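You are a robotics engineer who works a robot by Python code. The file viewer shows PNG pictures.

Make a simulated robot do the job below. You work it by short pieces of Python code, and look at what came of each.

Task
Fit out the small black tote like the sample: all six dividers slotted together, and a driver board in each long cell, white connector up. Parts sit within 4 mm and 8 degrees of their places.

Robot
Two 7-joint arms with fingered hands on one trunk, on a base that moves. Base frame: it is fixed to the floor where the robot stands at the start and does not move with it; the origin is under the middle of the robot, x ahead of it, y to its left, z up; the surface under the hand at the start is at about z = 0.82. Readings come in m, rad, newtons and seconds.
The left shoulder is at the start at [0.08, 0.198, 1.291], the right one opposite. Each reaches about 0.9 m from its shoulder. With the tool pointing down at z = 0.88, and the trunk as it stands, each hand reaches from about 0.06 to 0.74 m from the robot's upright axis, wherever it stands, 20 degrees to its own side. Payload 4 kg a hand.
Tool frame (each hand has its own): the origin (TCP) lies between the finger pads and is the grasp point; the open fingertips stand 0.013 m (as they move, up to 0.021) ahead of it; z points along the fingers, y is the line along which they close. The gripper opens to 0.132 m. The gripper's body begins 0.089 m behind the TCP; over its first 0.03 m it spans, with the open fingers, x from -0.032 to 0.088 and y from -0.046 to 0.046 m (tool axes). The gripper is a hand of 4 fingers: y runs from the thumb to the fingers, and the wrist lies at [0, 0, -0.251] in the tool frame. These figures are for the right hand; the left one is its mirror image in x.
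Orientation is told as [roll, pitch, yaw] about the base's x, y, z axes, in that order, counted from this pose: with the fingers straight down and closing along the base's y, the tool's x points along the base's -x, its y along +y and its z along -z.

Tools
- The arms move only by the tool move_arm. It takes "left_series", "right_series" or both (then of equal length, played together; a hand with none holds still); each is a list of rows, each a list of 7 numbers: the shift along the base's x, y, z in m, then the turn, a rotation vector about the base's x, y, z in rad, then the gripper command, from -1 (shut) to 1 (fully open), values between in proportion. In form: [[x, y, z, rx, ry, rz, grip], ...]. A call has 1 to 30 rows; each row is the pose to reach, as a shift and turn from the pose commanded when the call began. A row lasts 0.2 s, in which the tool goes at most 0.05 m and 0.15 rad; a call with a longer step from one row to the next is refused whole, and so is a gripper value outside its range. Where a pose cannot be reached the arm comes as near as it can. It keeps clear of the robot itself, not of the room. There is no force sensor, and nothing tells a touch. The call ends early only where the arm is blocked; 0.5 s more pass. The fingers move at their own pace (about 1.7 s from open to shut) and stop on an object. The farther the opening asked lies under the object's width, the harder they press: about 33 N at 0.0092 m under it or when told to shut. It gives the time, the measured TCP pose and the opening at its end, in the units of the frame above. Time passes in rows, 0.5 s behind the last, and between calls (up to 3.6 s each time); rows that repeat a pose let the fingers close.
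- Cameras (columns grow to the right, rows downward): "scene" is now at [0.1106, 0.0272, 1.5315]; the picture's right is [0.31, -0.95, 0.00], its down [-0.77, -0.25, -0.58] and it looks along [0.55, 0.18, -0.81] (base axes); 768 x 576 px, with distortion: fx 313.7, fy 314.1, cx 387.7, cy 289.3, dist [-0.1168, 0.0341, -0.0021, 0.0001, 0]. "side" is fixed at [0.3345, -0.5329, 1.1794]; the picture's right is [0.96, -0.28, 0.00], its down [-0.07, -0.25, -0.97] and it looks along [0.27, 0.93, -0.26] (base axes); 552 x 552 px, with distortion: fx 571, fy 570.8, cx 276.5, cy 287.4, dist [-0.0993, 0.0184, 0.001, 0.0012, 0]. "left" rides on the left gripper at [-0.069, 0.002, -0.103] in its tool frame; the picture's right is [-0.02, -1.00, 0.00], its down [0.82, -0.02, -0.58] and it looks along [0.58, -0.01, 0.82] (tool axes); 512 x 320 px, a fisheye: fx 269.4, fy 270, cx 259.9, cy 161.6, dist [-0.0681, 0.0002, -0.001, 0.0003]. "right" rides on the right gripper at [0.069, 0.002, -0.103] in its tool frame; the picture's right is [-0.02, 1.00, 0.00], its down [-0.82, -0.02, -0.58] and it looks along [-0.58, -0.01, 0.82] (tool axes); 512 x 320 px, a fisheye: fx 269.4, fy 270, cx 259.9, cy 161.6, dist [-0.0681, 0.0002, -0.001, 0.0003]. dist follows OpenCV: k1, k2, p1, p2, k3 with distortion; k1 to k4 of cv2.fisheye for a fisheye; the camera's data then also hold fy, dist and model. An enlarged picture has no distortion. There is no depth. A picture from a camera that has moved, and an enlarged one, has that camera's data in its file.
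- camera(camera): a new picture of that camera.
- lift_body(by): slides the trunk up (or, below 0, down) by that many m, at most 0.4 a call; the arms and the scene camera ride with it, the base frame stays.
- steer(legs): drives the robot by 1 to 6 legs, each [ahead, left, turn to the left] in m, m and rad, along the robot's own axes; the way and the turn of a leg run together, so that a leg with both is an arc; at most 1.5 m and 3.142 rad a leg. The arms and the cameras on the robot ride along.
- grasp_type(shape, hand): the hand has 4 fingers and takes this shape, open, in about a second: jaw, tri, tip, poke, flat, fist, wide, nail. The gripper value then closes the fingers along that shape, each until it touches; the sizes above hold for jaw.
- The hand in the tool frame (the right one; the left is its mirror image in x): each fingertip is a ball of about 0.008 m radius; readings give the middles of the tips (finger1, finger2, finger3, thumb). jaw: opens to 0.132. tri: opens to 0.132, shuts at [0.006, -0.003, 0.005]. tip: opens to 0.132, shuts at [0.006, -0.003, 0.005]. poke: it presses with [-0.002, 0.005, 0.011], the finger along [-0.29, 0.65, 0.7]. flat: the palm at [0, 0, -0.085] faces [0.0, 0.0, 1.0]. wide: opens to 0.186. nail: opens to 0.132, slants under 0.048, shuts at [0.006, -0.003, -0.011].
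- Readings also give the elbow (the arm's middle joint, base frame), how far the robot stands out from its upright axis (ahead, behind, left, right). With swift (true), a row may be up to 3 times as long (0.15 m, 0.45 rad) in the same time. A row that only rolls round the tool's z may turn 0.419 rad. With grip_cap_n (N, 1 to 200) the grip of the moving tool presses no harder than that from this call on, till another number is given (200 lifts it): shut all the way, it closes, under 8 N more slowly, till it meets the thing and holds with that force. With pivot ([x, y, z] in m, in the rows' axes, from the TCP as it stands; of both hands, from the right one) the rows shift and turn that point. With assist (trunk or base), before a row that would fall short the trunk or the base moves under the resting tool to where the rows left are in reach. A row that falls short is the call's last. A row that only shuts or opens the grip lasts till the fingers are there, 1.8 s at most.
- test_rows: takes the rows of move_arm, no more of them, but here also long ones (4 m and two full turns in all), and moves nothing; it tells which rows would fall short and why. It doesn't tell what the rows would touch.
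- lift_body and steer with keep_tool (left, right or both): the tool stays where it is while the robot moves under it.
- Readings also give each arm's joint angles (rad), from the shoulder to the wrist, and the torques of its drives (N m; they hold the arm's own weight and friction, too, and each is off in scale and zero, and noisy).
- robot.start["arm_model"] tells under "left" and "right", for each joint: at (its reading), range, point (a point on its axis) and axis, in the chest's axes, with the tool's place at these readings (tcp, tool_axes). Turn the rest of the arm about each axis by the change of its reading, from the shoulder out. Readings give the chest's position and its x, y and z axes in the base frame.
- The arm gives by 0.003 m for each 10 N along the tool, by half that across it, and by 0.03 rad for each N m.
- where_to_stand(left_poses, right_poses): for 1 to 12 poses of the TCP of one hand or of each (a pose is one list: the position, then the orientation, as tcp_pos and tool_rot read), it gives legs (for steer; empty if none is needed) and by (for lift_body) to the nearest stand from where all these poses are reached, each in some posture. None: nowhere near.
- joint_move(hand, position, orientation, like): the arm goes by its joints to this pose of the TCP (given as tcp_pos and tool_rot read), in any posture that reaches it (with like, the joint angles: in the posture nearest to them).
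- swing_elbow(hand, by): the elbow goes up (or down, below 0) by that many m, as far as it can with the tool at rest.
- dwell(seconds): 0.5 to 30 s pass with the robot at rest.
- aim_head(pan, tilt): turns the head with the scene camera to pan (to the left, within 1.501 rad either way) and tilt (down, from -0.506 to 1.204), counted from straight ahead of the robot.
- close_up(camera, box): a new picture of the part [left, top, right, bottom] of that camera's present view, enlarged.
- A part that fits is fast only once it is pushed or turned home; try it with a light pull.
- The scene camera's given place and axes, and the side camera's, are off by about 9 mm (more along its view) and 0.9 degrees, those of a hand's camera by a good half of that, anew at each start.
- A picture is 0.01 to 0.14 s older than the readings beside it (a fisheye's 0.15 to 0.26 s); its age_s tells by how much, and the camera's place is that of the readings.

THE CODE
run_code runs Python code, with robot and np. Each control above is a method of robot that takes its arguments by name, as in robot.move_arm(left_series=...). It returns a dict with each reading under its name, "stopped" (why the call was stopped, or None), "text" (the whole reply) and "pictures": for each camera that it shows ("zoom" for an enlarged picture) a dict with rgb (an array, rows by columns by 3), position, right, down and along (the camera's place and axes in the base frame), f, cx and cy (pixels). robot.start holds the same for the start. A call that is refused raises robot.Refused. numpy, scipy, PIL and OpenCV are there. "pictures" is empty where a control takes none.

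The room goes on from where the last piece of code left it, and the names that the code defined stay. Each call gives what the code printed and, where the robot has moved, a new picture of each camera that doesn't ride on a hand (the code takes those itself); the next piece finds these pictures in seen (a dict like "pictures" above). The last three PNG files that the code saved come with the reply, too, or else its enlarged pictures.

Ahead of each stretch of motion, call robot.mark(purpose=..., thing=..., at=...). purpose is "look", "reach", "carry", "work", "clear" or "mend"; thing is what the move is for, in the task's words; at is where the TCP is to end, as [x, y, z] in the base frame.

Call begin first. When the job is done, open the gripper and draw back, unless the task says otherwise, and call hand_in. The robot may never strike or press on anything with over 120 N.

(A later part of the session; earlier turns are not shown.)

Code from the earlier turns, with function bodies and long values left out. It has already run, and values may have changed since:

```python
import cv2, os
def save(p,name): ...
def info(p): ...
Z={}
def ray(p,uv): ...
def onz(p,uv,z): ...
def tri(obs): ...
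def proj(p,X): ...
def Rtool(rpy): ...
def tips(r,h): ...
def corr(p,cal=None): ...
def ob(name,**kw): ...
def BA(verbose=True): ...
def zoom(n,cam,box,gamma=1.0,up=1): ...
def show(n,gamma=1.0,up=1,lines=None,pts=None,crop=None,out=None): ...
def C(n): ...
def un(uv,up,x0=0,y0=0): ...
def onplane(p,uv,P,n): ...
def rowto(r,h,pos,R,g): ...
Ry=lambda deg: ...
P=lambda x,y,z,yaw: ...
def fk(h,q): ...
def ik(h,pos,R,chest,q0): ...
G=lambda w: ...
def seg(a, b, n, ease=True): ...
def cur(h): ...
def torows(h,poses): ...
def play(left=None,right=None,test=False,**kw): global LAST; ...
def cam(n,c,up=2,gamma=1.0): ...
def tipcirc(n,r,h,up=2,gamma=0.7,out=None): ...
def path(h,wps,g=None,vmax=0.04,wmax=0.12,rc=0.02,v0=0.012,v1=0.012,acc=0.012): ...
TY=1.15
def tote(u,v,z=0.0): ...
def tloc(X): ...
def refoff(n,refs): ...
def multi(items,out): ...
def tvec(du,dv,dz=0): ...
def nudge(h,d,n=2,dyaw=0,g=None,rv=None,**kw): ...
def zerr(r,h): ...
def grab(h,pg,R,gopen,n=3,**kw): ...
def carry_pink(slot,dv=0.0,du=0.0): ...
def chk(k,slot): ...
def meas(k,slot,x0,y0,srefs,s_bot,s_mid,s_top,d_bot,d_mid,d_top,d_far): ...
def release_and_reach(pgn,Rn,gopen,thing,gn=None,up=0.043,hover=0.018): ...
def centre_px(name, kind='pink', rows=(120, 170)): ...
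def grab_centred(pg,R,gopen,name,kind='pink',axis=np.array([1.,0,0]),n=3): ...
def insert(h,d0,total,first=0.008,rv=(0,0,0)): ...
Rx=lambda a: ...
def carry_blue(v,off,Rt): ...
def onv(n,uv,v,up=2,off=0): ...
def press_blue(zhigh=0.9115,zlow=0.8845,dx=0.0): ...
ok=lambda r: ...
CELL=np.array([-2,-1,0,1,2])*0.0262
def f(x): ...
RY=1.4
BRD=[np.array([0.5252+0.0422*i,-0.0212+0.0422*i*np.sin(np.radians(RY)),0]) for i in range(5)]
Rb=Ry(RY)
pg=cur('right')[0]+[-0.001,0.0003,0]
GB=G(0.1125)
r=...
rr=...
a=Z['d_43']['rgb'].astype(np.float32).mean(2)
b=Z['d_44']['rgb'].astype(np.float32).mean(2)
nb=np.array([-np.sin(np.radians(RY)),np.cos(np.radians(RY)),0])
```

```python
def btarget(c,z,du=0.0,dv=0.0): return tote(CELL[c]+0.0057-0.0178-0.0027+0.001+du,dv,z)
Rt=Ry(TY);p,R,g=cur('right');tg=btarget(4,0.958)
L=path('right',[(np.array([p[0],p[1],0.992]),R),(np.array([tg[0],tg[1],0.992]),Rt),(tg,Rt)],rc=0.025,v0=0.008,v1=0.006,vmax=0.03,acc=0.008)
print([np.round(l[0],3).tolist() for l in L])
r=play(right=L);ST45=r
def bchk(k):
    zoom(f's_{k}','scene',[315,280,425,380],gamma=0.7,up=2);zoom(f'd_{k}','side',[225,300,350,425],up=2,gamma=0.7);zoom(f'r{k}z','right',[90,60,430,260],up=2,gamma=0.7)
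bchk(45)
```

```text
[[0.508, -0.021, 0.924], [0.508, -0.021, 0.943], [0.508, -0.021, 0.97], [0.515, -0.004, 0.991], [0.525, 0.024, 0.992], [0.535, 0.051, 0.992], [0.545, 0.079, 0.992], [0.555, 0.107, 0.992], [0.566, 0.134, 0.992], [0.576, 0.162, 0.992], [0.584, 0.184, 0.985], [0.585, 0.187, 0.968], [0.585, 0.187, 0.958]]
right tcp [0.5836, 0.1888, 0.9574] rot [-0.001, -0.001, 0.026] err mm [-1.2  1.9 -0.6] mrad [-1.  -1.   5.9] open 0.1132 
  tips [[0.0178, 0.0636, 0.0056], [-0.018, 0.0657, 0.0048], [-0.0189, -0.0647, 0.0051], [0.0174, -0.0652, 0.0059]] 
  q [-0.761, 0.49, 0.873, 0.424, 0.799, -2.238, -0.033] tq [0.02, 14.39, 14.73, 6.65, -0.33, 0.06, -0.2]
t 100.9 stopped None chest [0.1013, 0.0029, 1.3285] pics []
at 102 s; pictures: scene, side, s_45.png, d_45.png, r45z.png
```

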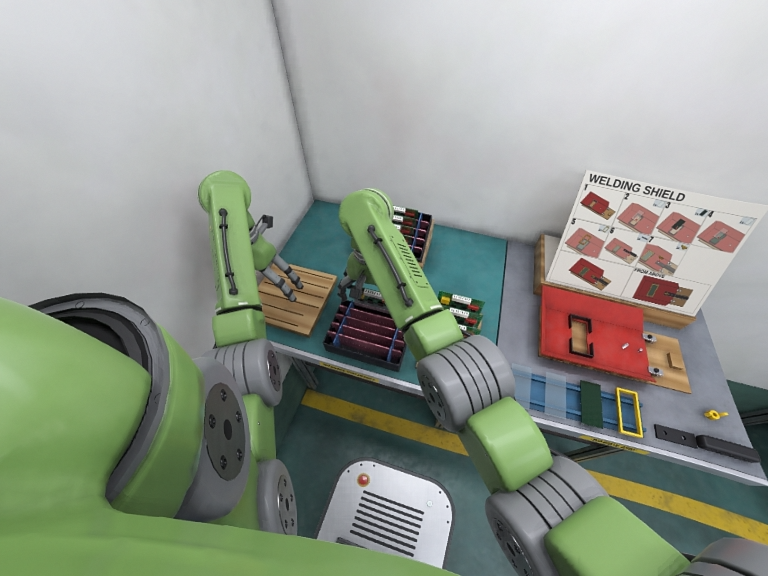

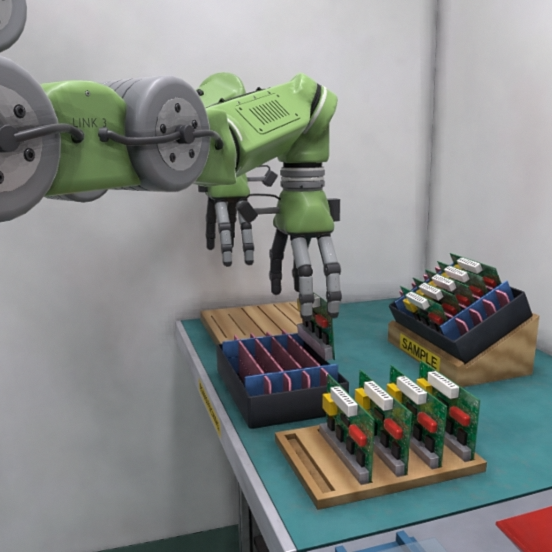

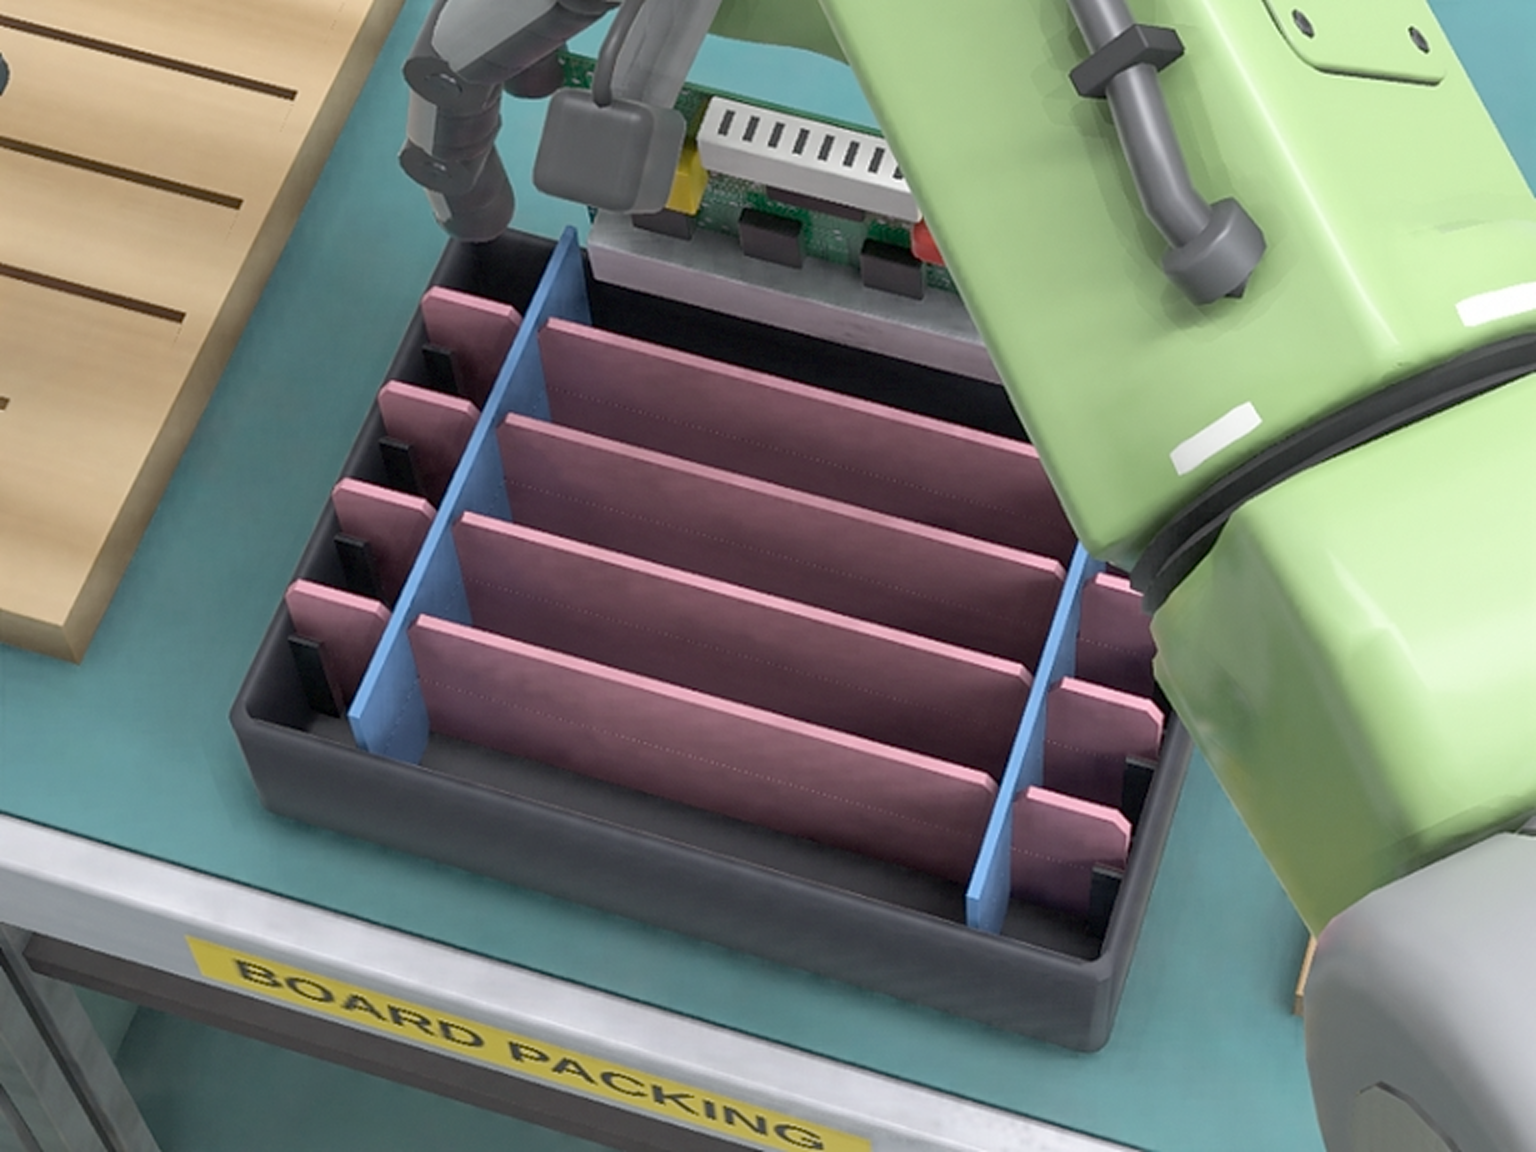

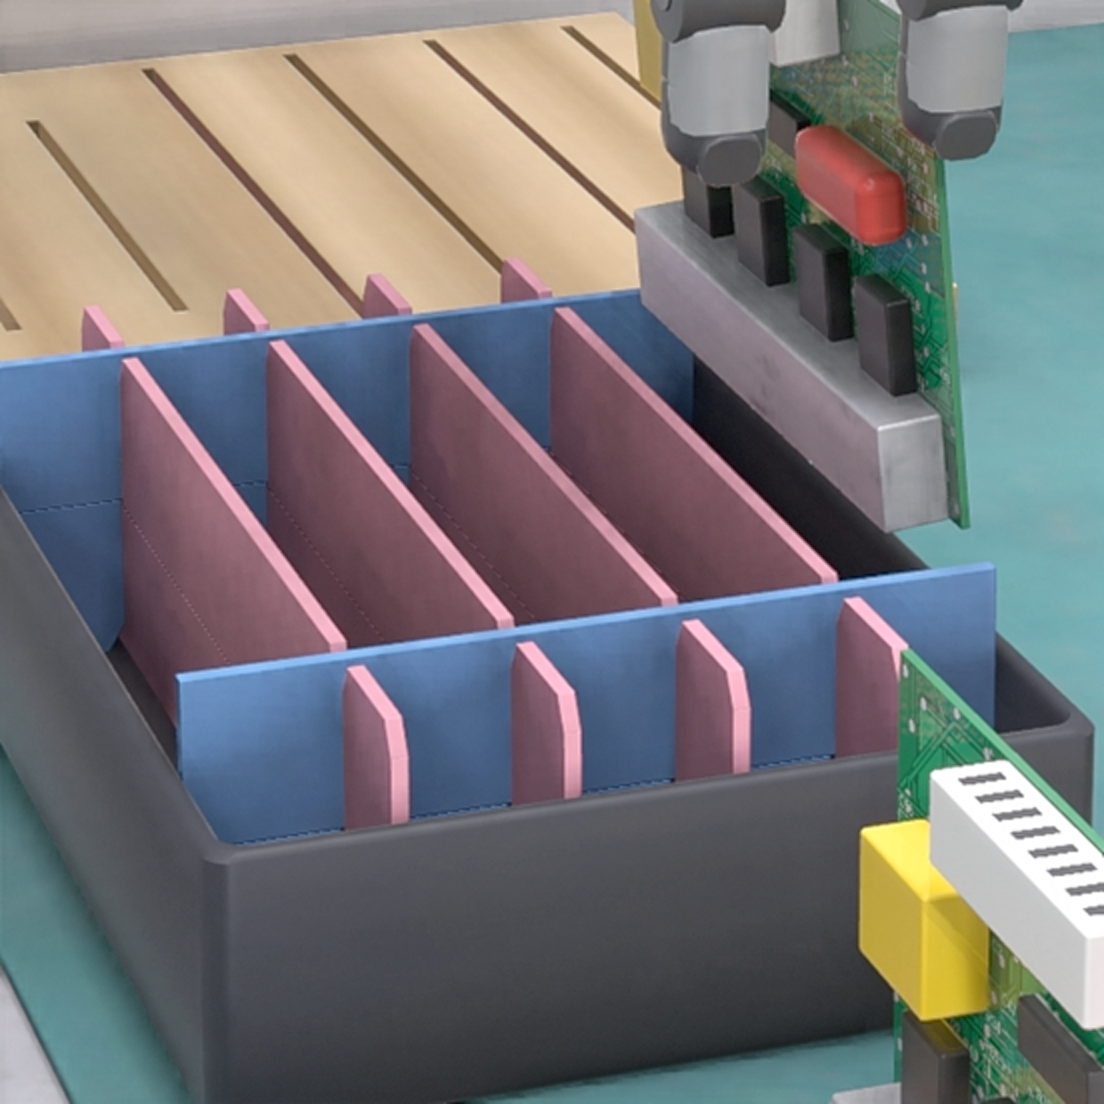

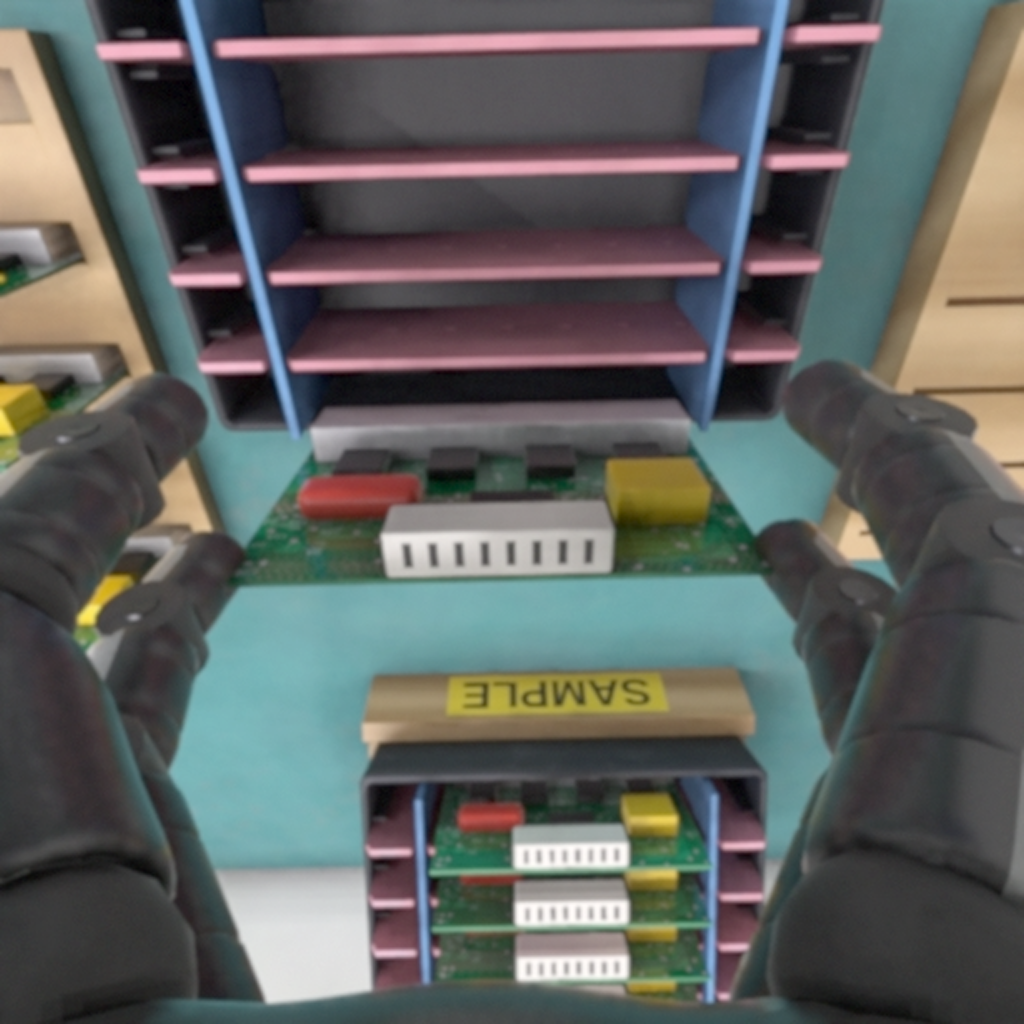

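```python
def bmeas(k,pcb_bot,pcb_up,pinks=(),v0=0.0,hs_far=None):
    d=f'd_{k}';a=onv(d,pcb_bot,v0-0.0603);b=onv(d,pcb_up,v0-0.0603)
    print('pcb bottom',a,'upper',b,'lean deg',np.degrees(np.arctan2(a[0]-b[0],b[2]-a[2])))
    if hs_far: print('heat sink far front bottom',onv(d,hs_far,v0+0.056))
    print('pinks',[onv(d,uv,-0.0735) for uv in pinks])
bmeas(45,(965,527),(944,170),[(357,667),(525,643),(690,621),(852,598)],hs_far=(641,304))
print(onv('d_45',(886,531),-0.056),CELL+0.0057)
```

```text
pcb bottom [ 0.0629 -0.0603  0.8822] upper [ 0.0582 -0.0603  0.941 ] lean deg 4.59157398823622
heat sink far front bottom [0.0511 0.056  0.8806]
pinks [array([-0.0395, -0.0735,  0.8785]), array([-0.0135, -0.0735,  0.8788]), array([ 0.0126, -0.0735,  0.8787]), array([ 0.0388, -0.0735,  0.8789])]
[ 0.0515 -0.056   0.8813] [-0.0467 -0.0205  0.0057  0.0319  0.0581]
at 102 s; pictures: none, as the robot has not moved
```

```python
p,R,g=cur('right');a=p+tvec(-0.0047,0,-0.0572);b=a+tvec(0.0045,0,-0.001)
L=path('right',[(p+tvec(-0.0047,0,-0.006),R),(a,R)],rc=0.004,v0=0.006,v1=0.004,vmax=0.016,acc=0.005)+[((a+b)/2,R,g),(b,R,g)]
r=play(right=L);bchk(46)
```

```text
right tcp [0.5831, 0.1879, 0.8995] rot [-0.001, -0.001, 0.026] err mm [-1.5  1.  -0.3] mrad [-1.  -1.   5.9] open 0.1132 
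  tips [[0.0178, 0.0636, 0.0056], [-0.018, 0.0657, 0.0048], [-0.0189, -0.0647, 0.0051], [0.0174, -0.0652, 0.0059]] 
  q [-0.761, 0.482, 0.737, 0.461, 0.695, -2.066, -0.134] tq [0.3, 12.98, 14.08, 5.87, -0.34, 0.01, -0.19]
t 103.8 stopped None chest [0.101, 0.0028, 1.3285] pics []
at 104 s; pictures: scene, side, s_46.png, d_46.png, r46z.png
```

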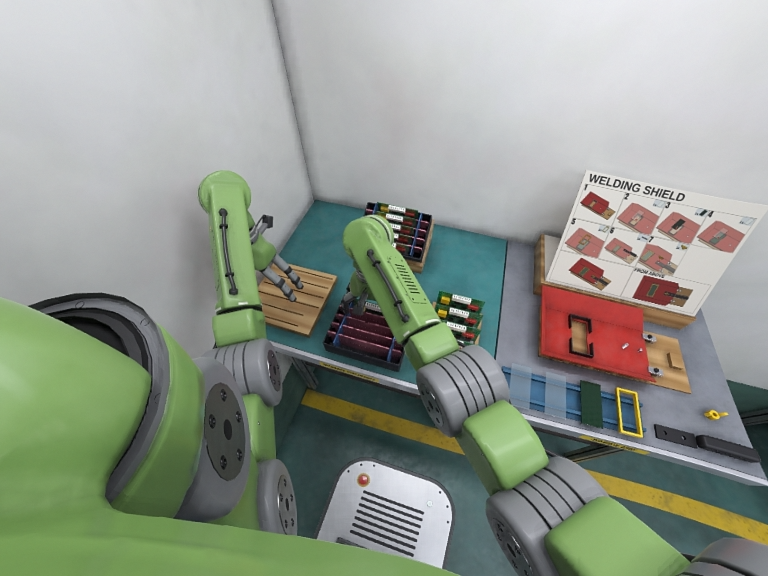

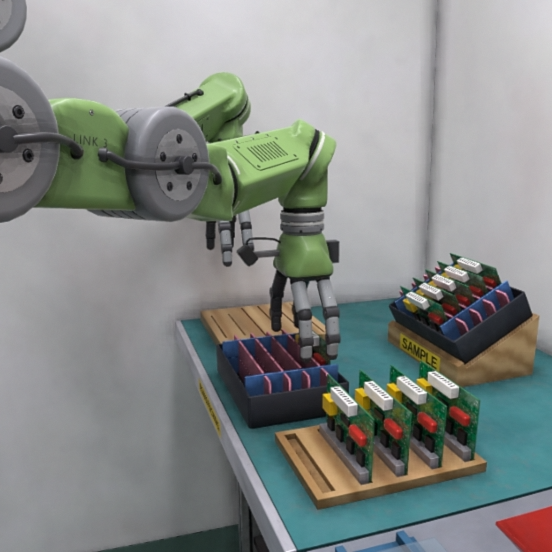

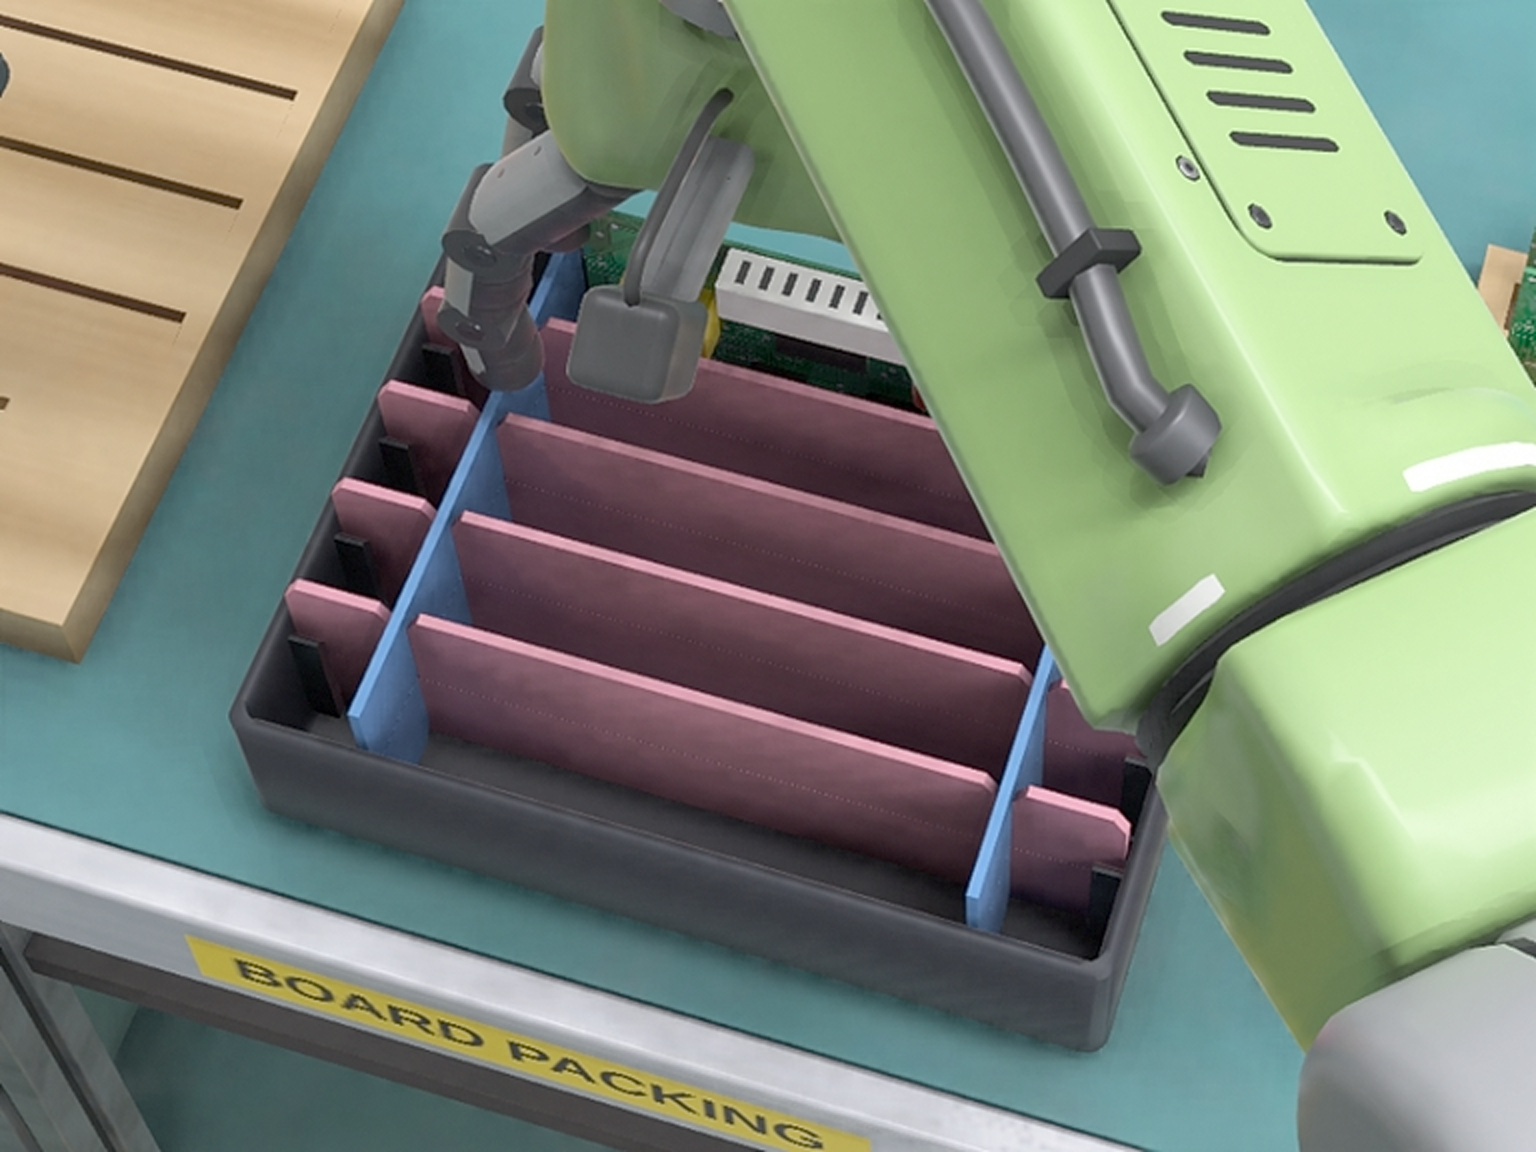

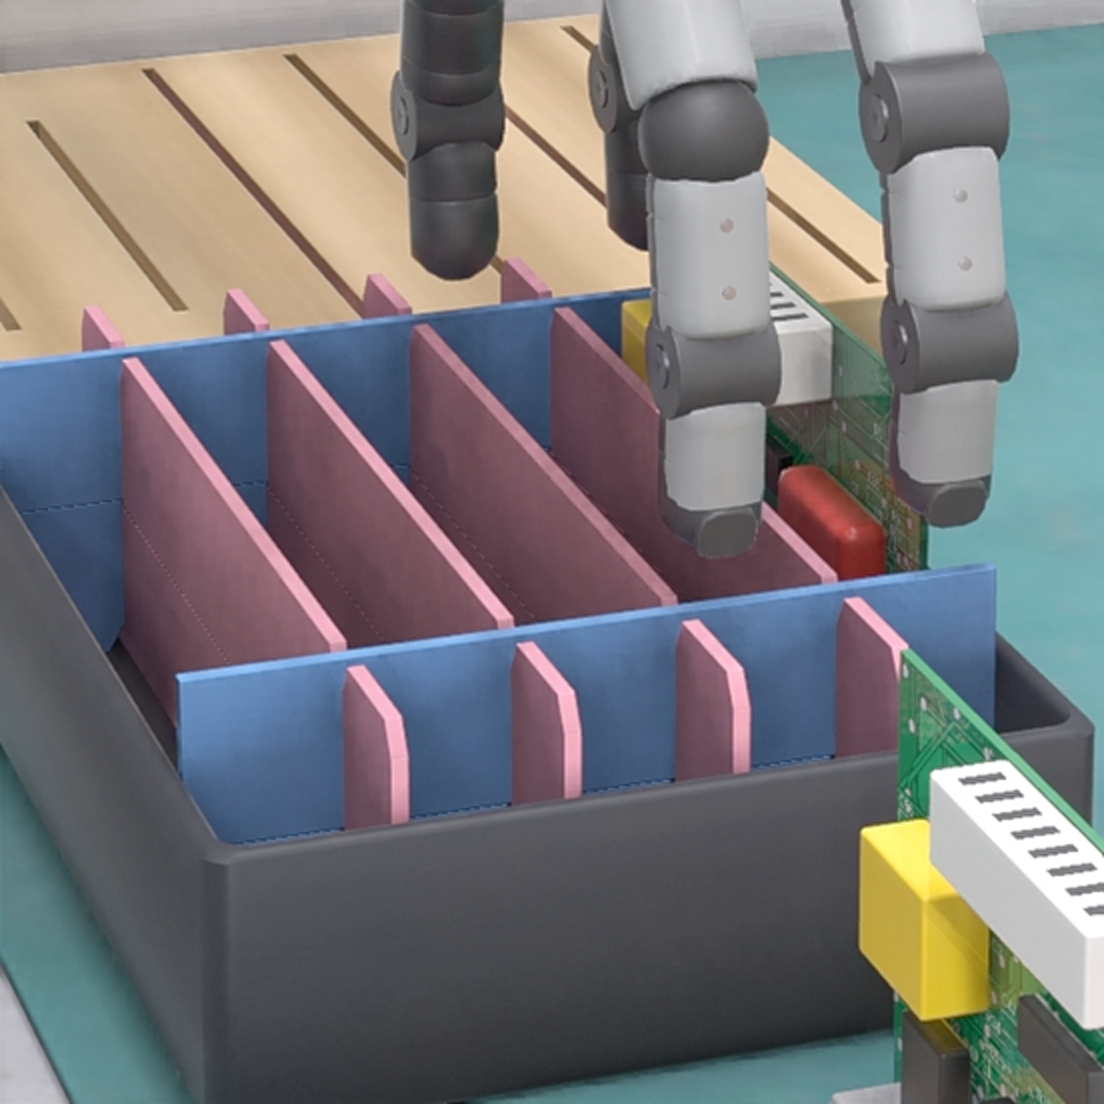

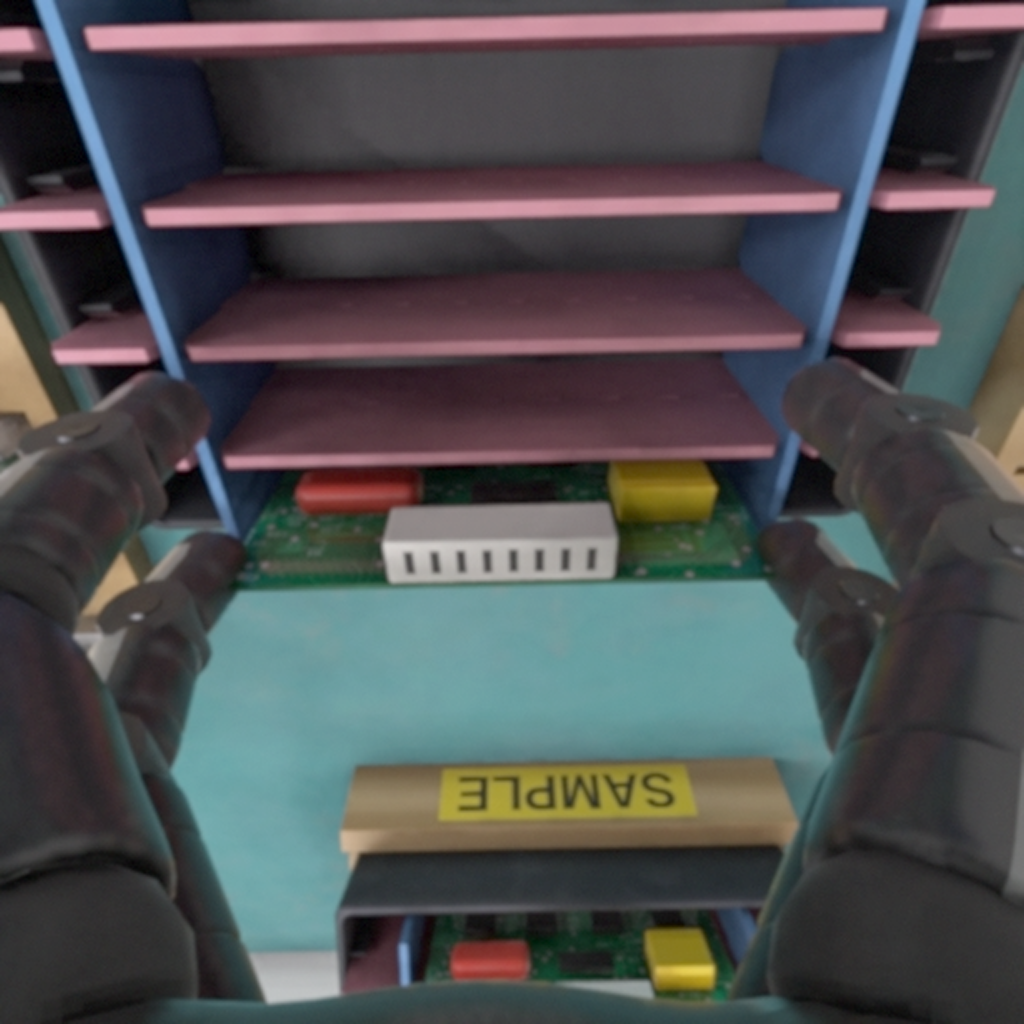

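```python
print(onv('d_46',(924,545),-0.0603))
def release_reach_board(i,k):
    p,R,g=cur('right')
    robot.mark(purpose='clear',thing='driver board',at=[float(v) for v in p+[0,0,0.04]])
    play(right=[(p,R,1.0)])
    pg=BRD[i]+tvec(-0.018,0)+[0.0005,0.0008,0.900]
    robot.mark(purpose='reach',thing='driver board',at=[float(v) for v in pg])
    L=path('right',[(np.array([p[0],p[1],0.945]),R),(np.array([pg[0],pg[1],0.945]),Rb),(pg,Rb)],rc=0.016,v0=0.006,v1=0.005,vmax=0.035,acc=0.009)
    print([np.round(l[0],3).tolist() for l in L])
    r=play(right=L)
    zoom(f's_{k}','scene',[315,280,425,380],gamma=0.7,up=2);zoom(f'r{k}z','right',[90,90,430,260],up=2,gamma=0.7)
    zoom(f'd_{k}','side',[235+22*i,335,385+22*i,485]);show(f'd_{k}',up=2,gamma=0.8,lines=tipcirc(f'd_{k}',r,'right'))
    print(tips(r,'right'));return r
r=release_reach_board(1,47)
```

```text
[ 0.0561 -0.0603  0.8801]
right tcp [0.5837, 0.1879, 0.9] rot [-0.001, -0.002, 0.026] err mm [-0.9  1.   0.2] mrad [-1.  -2.   5.9] open 0.1319 
  tips [[0.0179, 0.0733, 0.0042], [-0.018, 0.0669, 0.0079], [-0.0185, -0.0673, 0.0082], [0.0179, -0.0743, 0.0058]] 
  q [-0.761, 0.482, 0.738, 0.461, 0.695, -2.066, -0.134] tq [0.34, 12.71, 13.57, 5.48, -0.16, 0.23, -0.28]
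t 104.8 stopped None chest [0.1009, 0.0027, 1.3285] pics []
[[0.585, 0.187, 0.91], [0.585, 0.187, 0.93], [0.581, 0.168, 0.945], [0.576, 0.134, 0.945], [0.57, 0.099, 0.945], [0.564, 0.064, 0.945], [0.558, 0.03, 0.945], [0.553, -0.004, 0.945], [0.55, -0.02, 0.928], [0.55, -0.02, 0.909], [0.55, -0.02, 0.9]]
right tcp [0.5479, -0.02, 0.9013] rot [-0.001, -0.001, 0.026] err mm [-2.  -0.3  1.3] mrad [-1.  -1.   1.6] open 0.132 
  tips [[0.0179, 0.0733, 0.0042], [-0.018, 0.0744, 0.0058], [-0.0174, -0.0744, 0.0047], [0.0179, -0.0743, 0.0058]] 
  q [-0.447, -0.326, 1.293, 0.883, 0.871, -2.346, -0.274] tq [-0.39, 7.04, 14.34, 5.96, -0.35, 0.08, -0.24]
t 107.5 stopped None chest [0.1014, 0.0014, 1.3284] pics []
[[ 0.5281  0.0528  0.897 ]
 [ 0.564   0.0548  0.8954]
 [ 0.5672 -0.0939  0.8967]
 [ 0.5319 -0.0947  0.8956]]
at 108 s; pictures: scene, side, s_47.png, r47z.png, d_47.png
```

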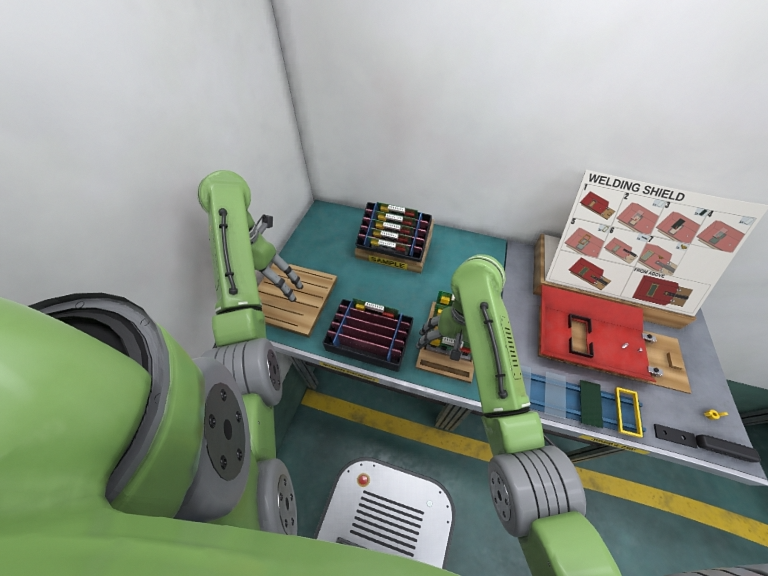

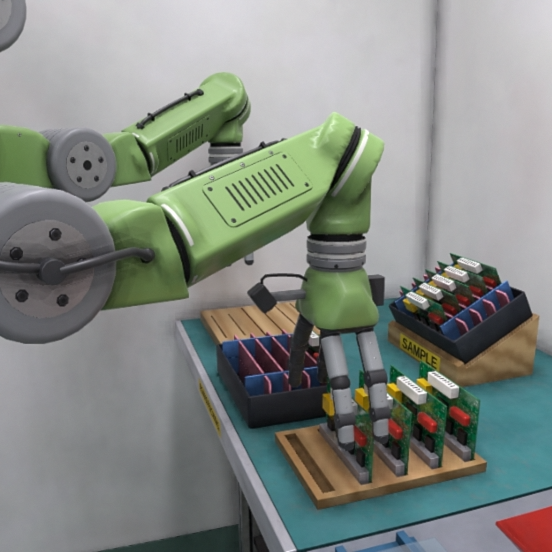

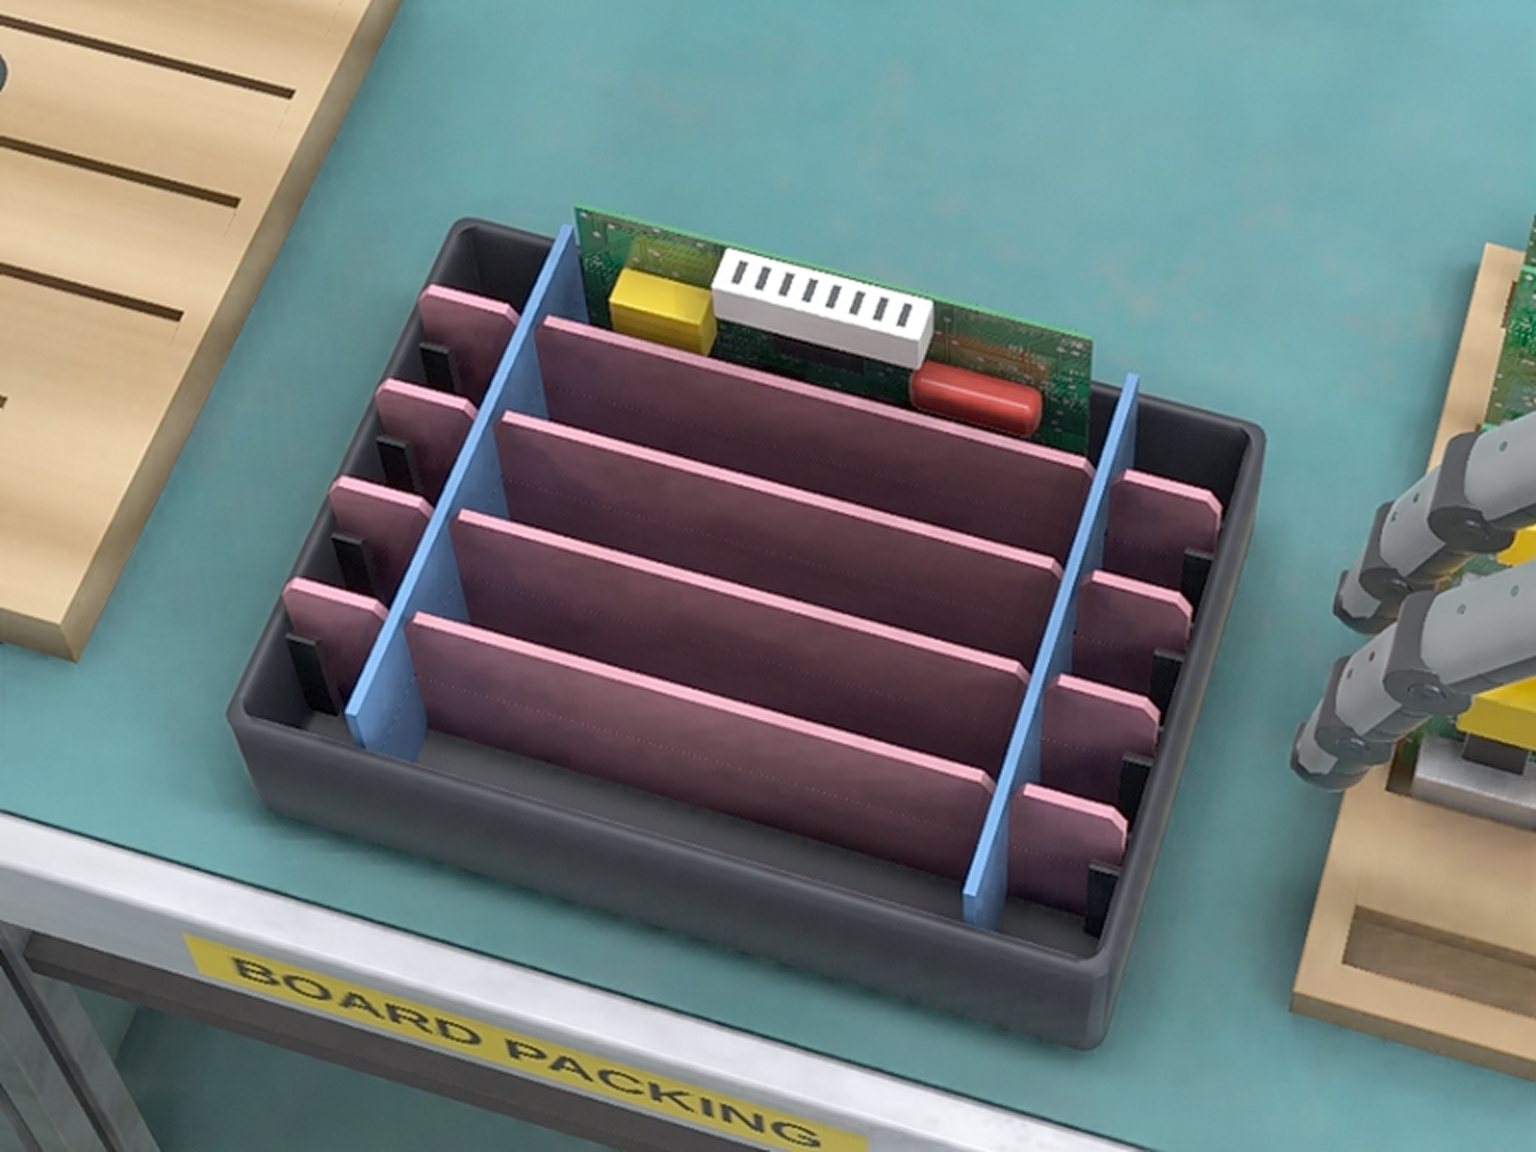

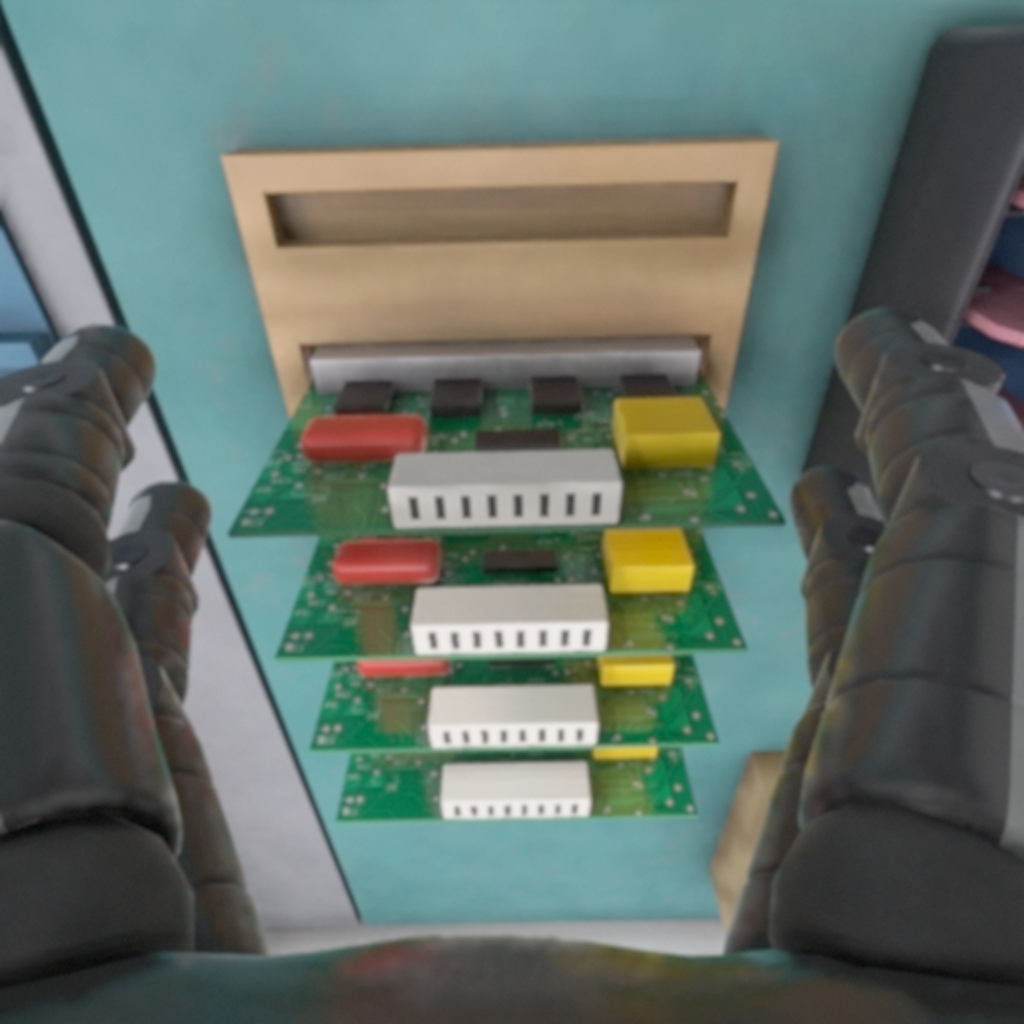

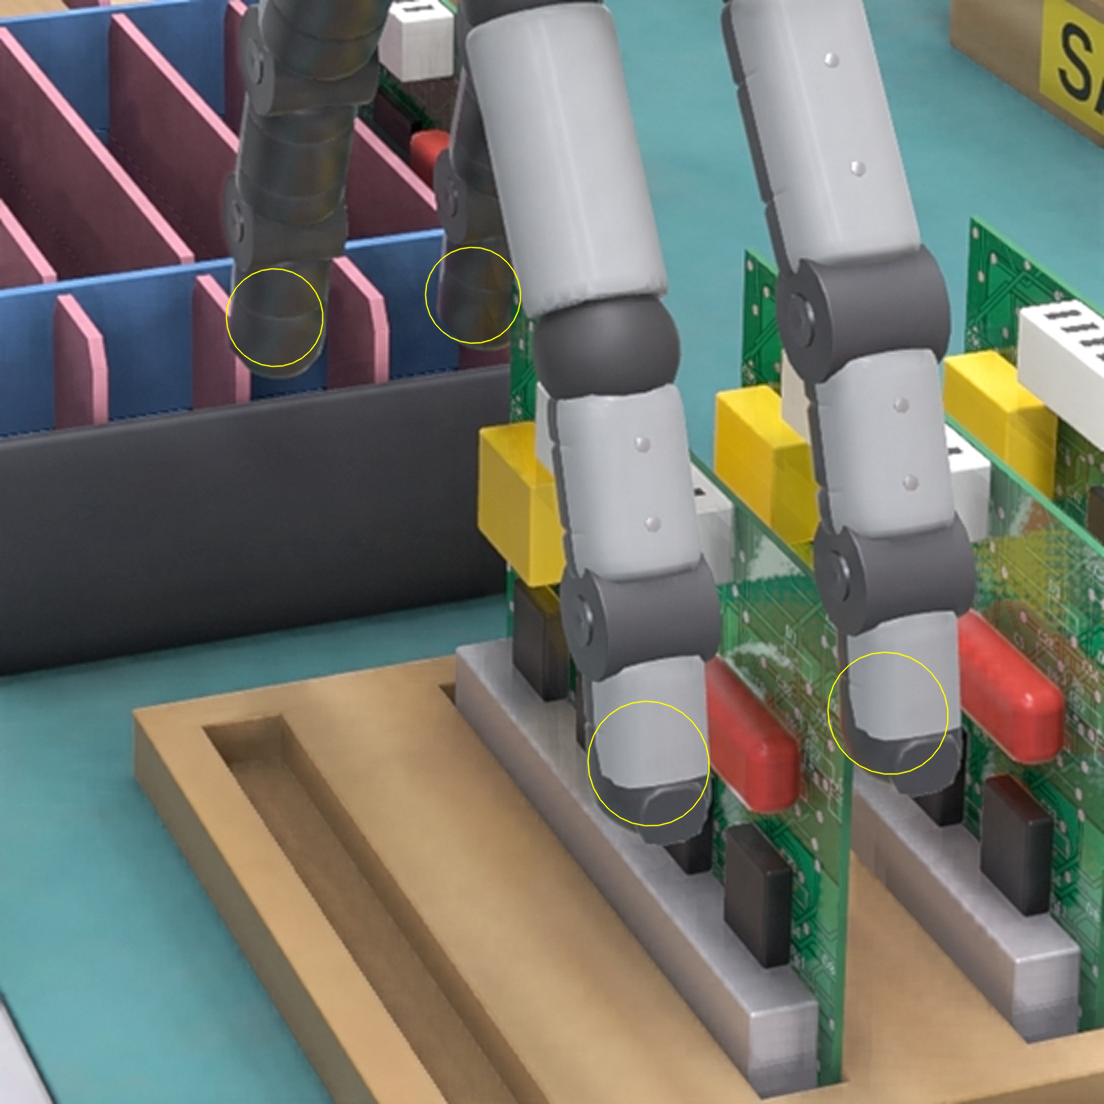

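```python
def placed(k,refs,boards):
    s=f's_{k}';o=refoff(s,[(tote(u,v,0.8784),un(uv,2)) for (u,v),uv in zip([(0.0649,0.0686),(0.0649,-0.0686),(-0.0649,0.0686),(-0.0649,-0.0686)],refs) if uv])
    for c,(l,r_) in boards.items():
        a=tloc(onz(C(s),un(l,2)-o,0.9035));b=tloc(onz(C(s),un(r_,2)-o,0.9035))
        print('cell',c,'du mm',round(((a[0]+b[0])/2-CELL[c]-0.0057)*1000,1),'dv mm',round((a[1]+b[1])/2*1000,1),'yaw',round(np.degrees(np.arctan2(b[0]-a[0],a[1]-b[1])),2),'len',round(a[1]-b[1],4))
placed(47,[(566,228),(1133,376),(352,712),(969,893)],{4:((576,207),(1093,336))})
def pinch_carry(c,k,trim,du=-0.0047,dv=-0.0003):
    pg=cur('right')[0]+trim
    r=play(right=[(pg,Rb,1.0),(pg,Rb,GB),(pg,Rb,GB)])
    tp=np.array(r['right_fingertips']);assert abs(tp[1,1]-tp[2,1])>0.129,'no contact?'
    zoom(f'r{k}g','right',[90,90,430,260],up=2,gamma=0.7)
    tg=btarget(c,0.958,du,dv);robot.mark(purpose='carry',thing='driver board',at=[float(tg[0]),float(tg[1]),0.9])
    L=path('right',[(np.array([pg[0],pg[1],0.992]),Rb),(np.array([tg[0],tg[1],0.992]),Rt),(tg,Rt)],rc=0.025,v0=0.005,v1=0.006,vmax=0.03,acc=0.008)
    r=play(right=L);bchk(k);return r
Rt=Ry(TY-0.25)
r=pinch_carry(3,48,np.array([0,0.001,0]))
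```

```text
s_47 ref offsets [[-2.0, 3.0], [-3.3, 2.6], [-1.2, 0.8], [-2.1, 2.2]]
cell 4 du mm -1.9 dv mm 0.1 yaw 0.65 len 0.1204
right tcp [0.5481, -0.0187, 0.9003] rot [-0.001, -0.001, 0.026] err mm [-1.8  0.   0.3] mrad [-1.  -1.   1.6] open 0.1139 
  tips [[0.0182, 0.0644, 0.0054], [-0.0173, 0.0654, 0.0052], [-0.0182, -0.0662, 0.0052], [0.0184, -0.0656, 0.0055]] 
  q [-0.449, -0.325, 1.292, 0.881, 0.869, -2.344, -0.274] tq [-0.6, 7.09, 14.07, 6.3, -0.2, 0.04, -0.21]
t 110.4 stopped None chest [0.1015, 0.0015, 1.3284] pics []
right tcp [0.5516, 0.1858, 0.9576] rot [-0.001, 0.003, 0.015] err mm [-2.3 -0.2 -0.4] mrad [-1.   3.  -0.7] open 0.1133 
  tips [[0.0182, 0.0644, 0.0054], [-0.0173, 0.0654, 0.0052], [-0.0187, -0.0652, 0.0045], [0.0184, -0.0656, 0.0055]] 
  q [-0.799, 0.337, 1.038, 0.44, 0.831, -2.285, 0.045] tq [-0.25, 13.97, 15.12, 6.3, -0.35, 0.14, -0.29]
t 113.5 stopped None chest [0.1013, 0.0022, 1.3279] pics []
at 114 s; pictures: scene, side, s_48.png, d_48.png, r48z.png
```

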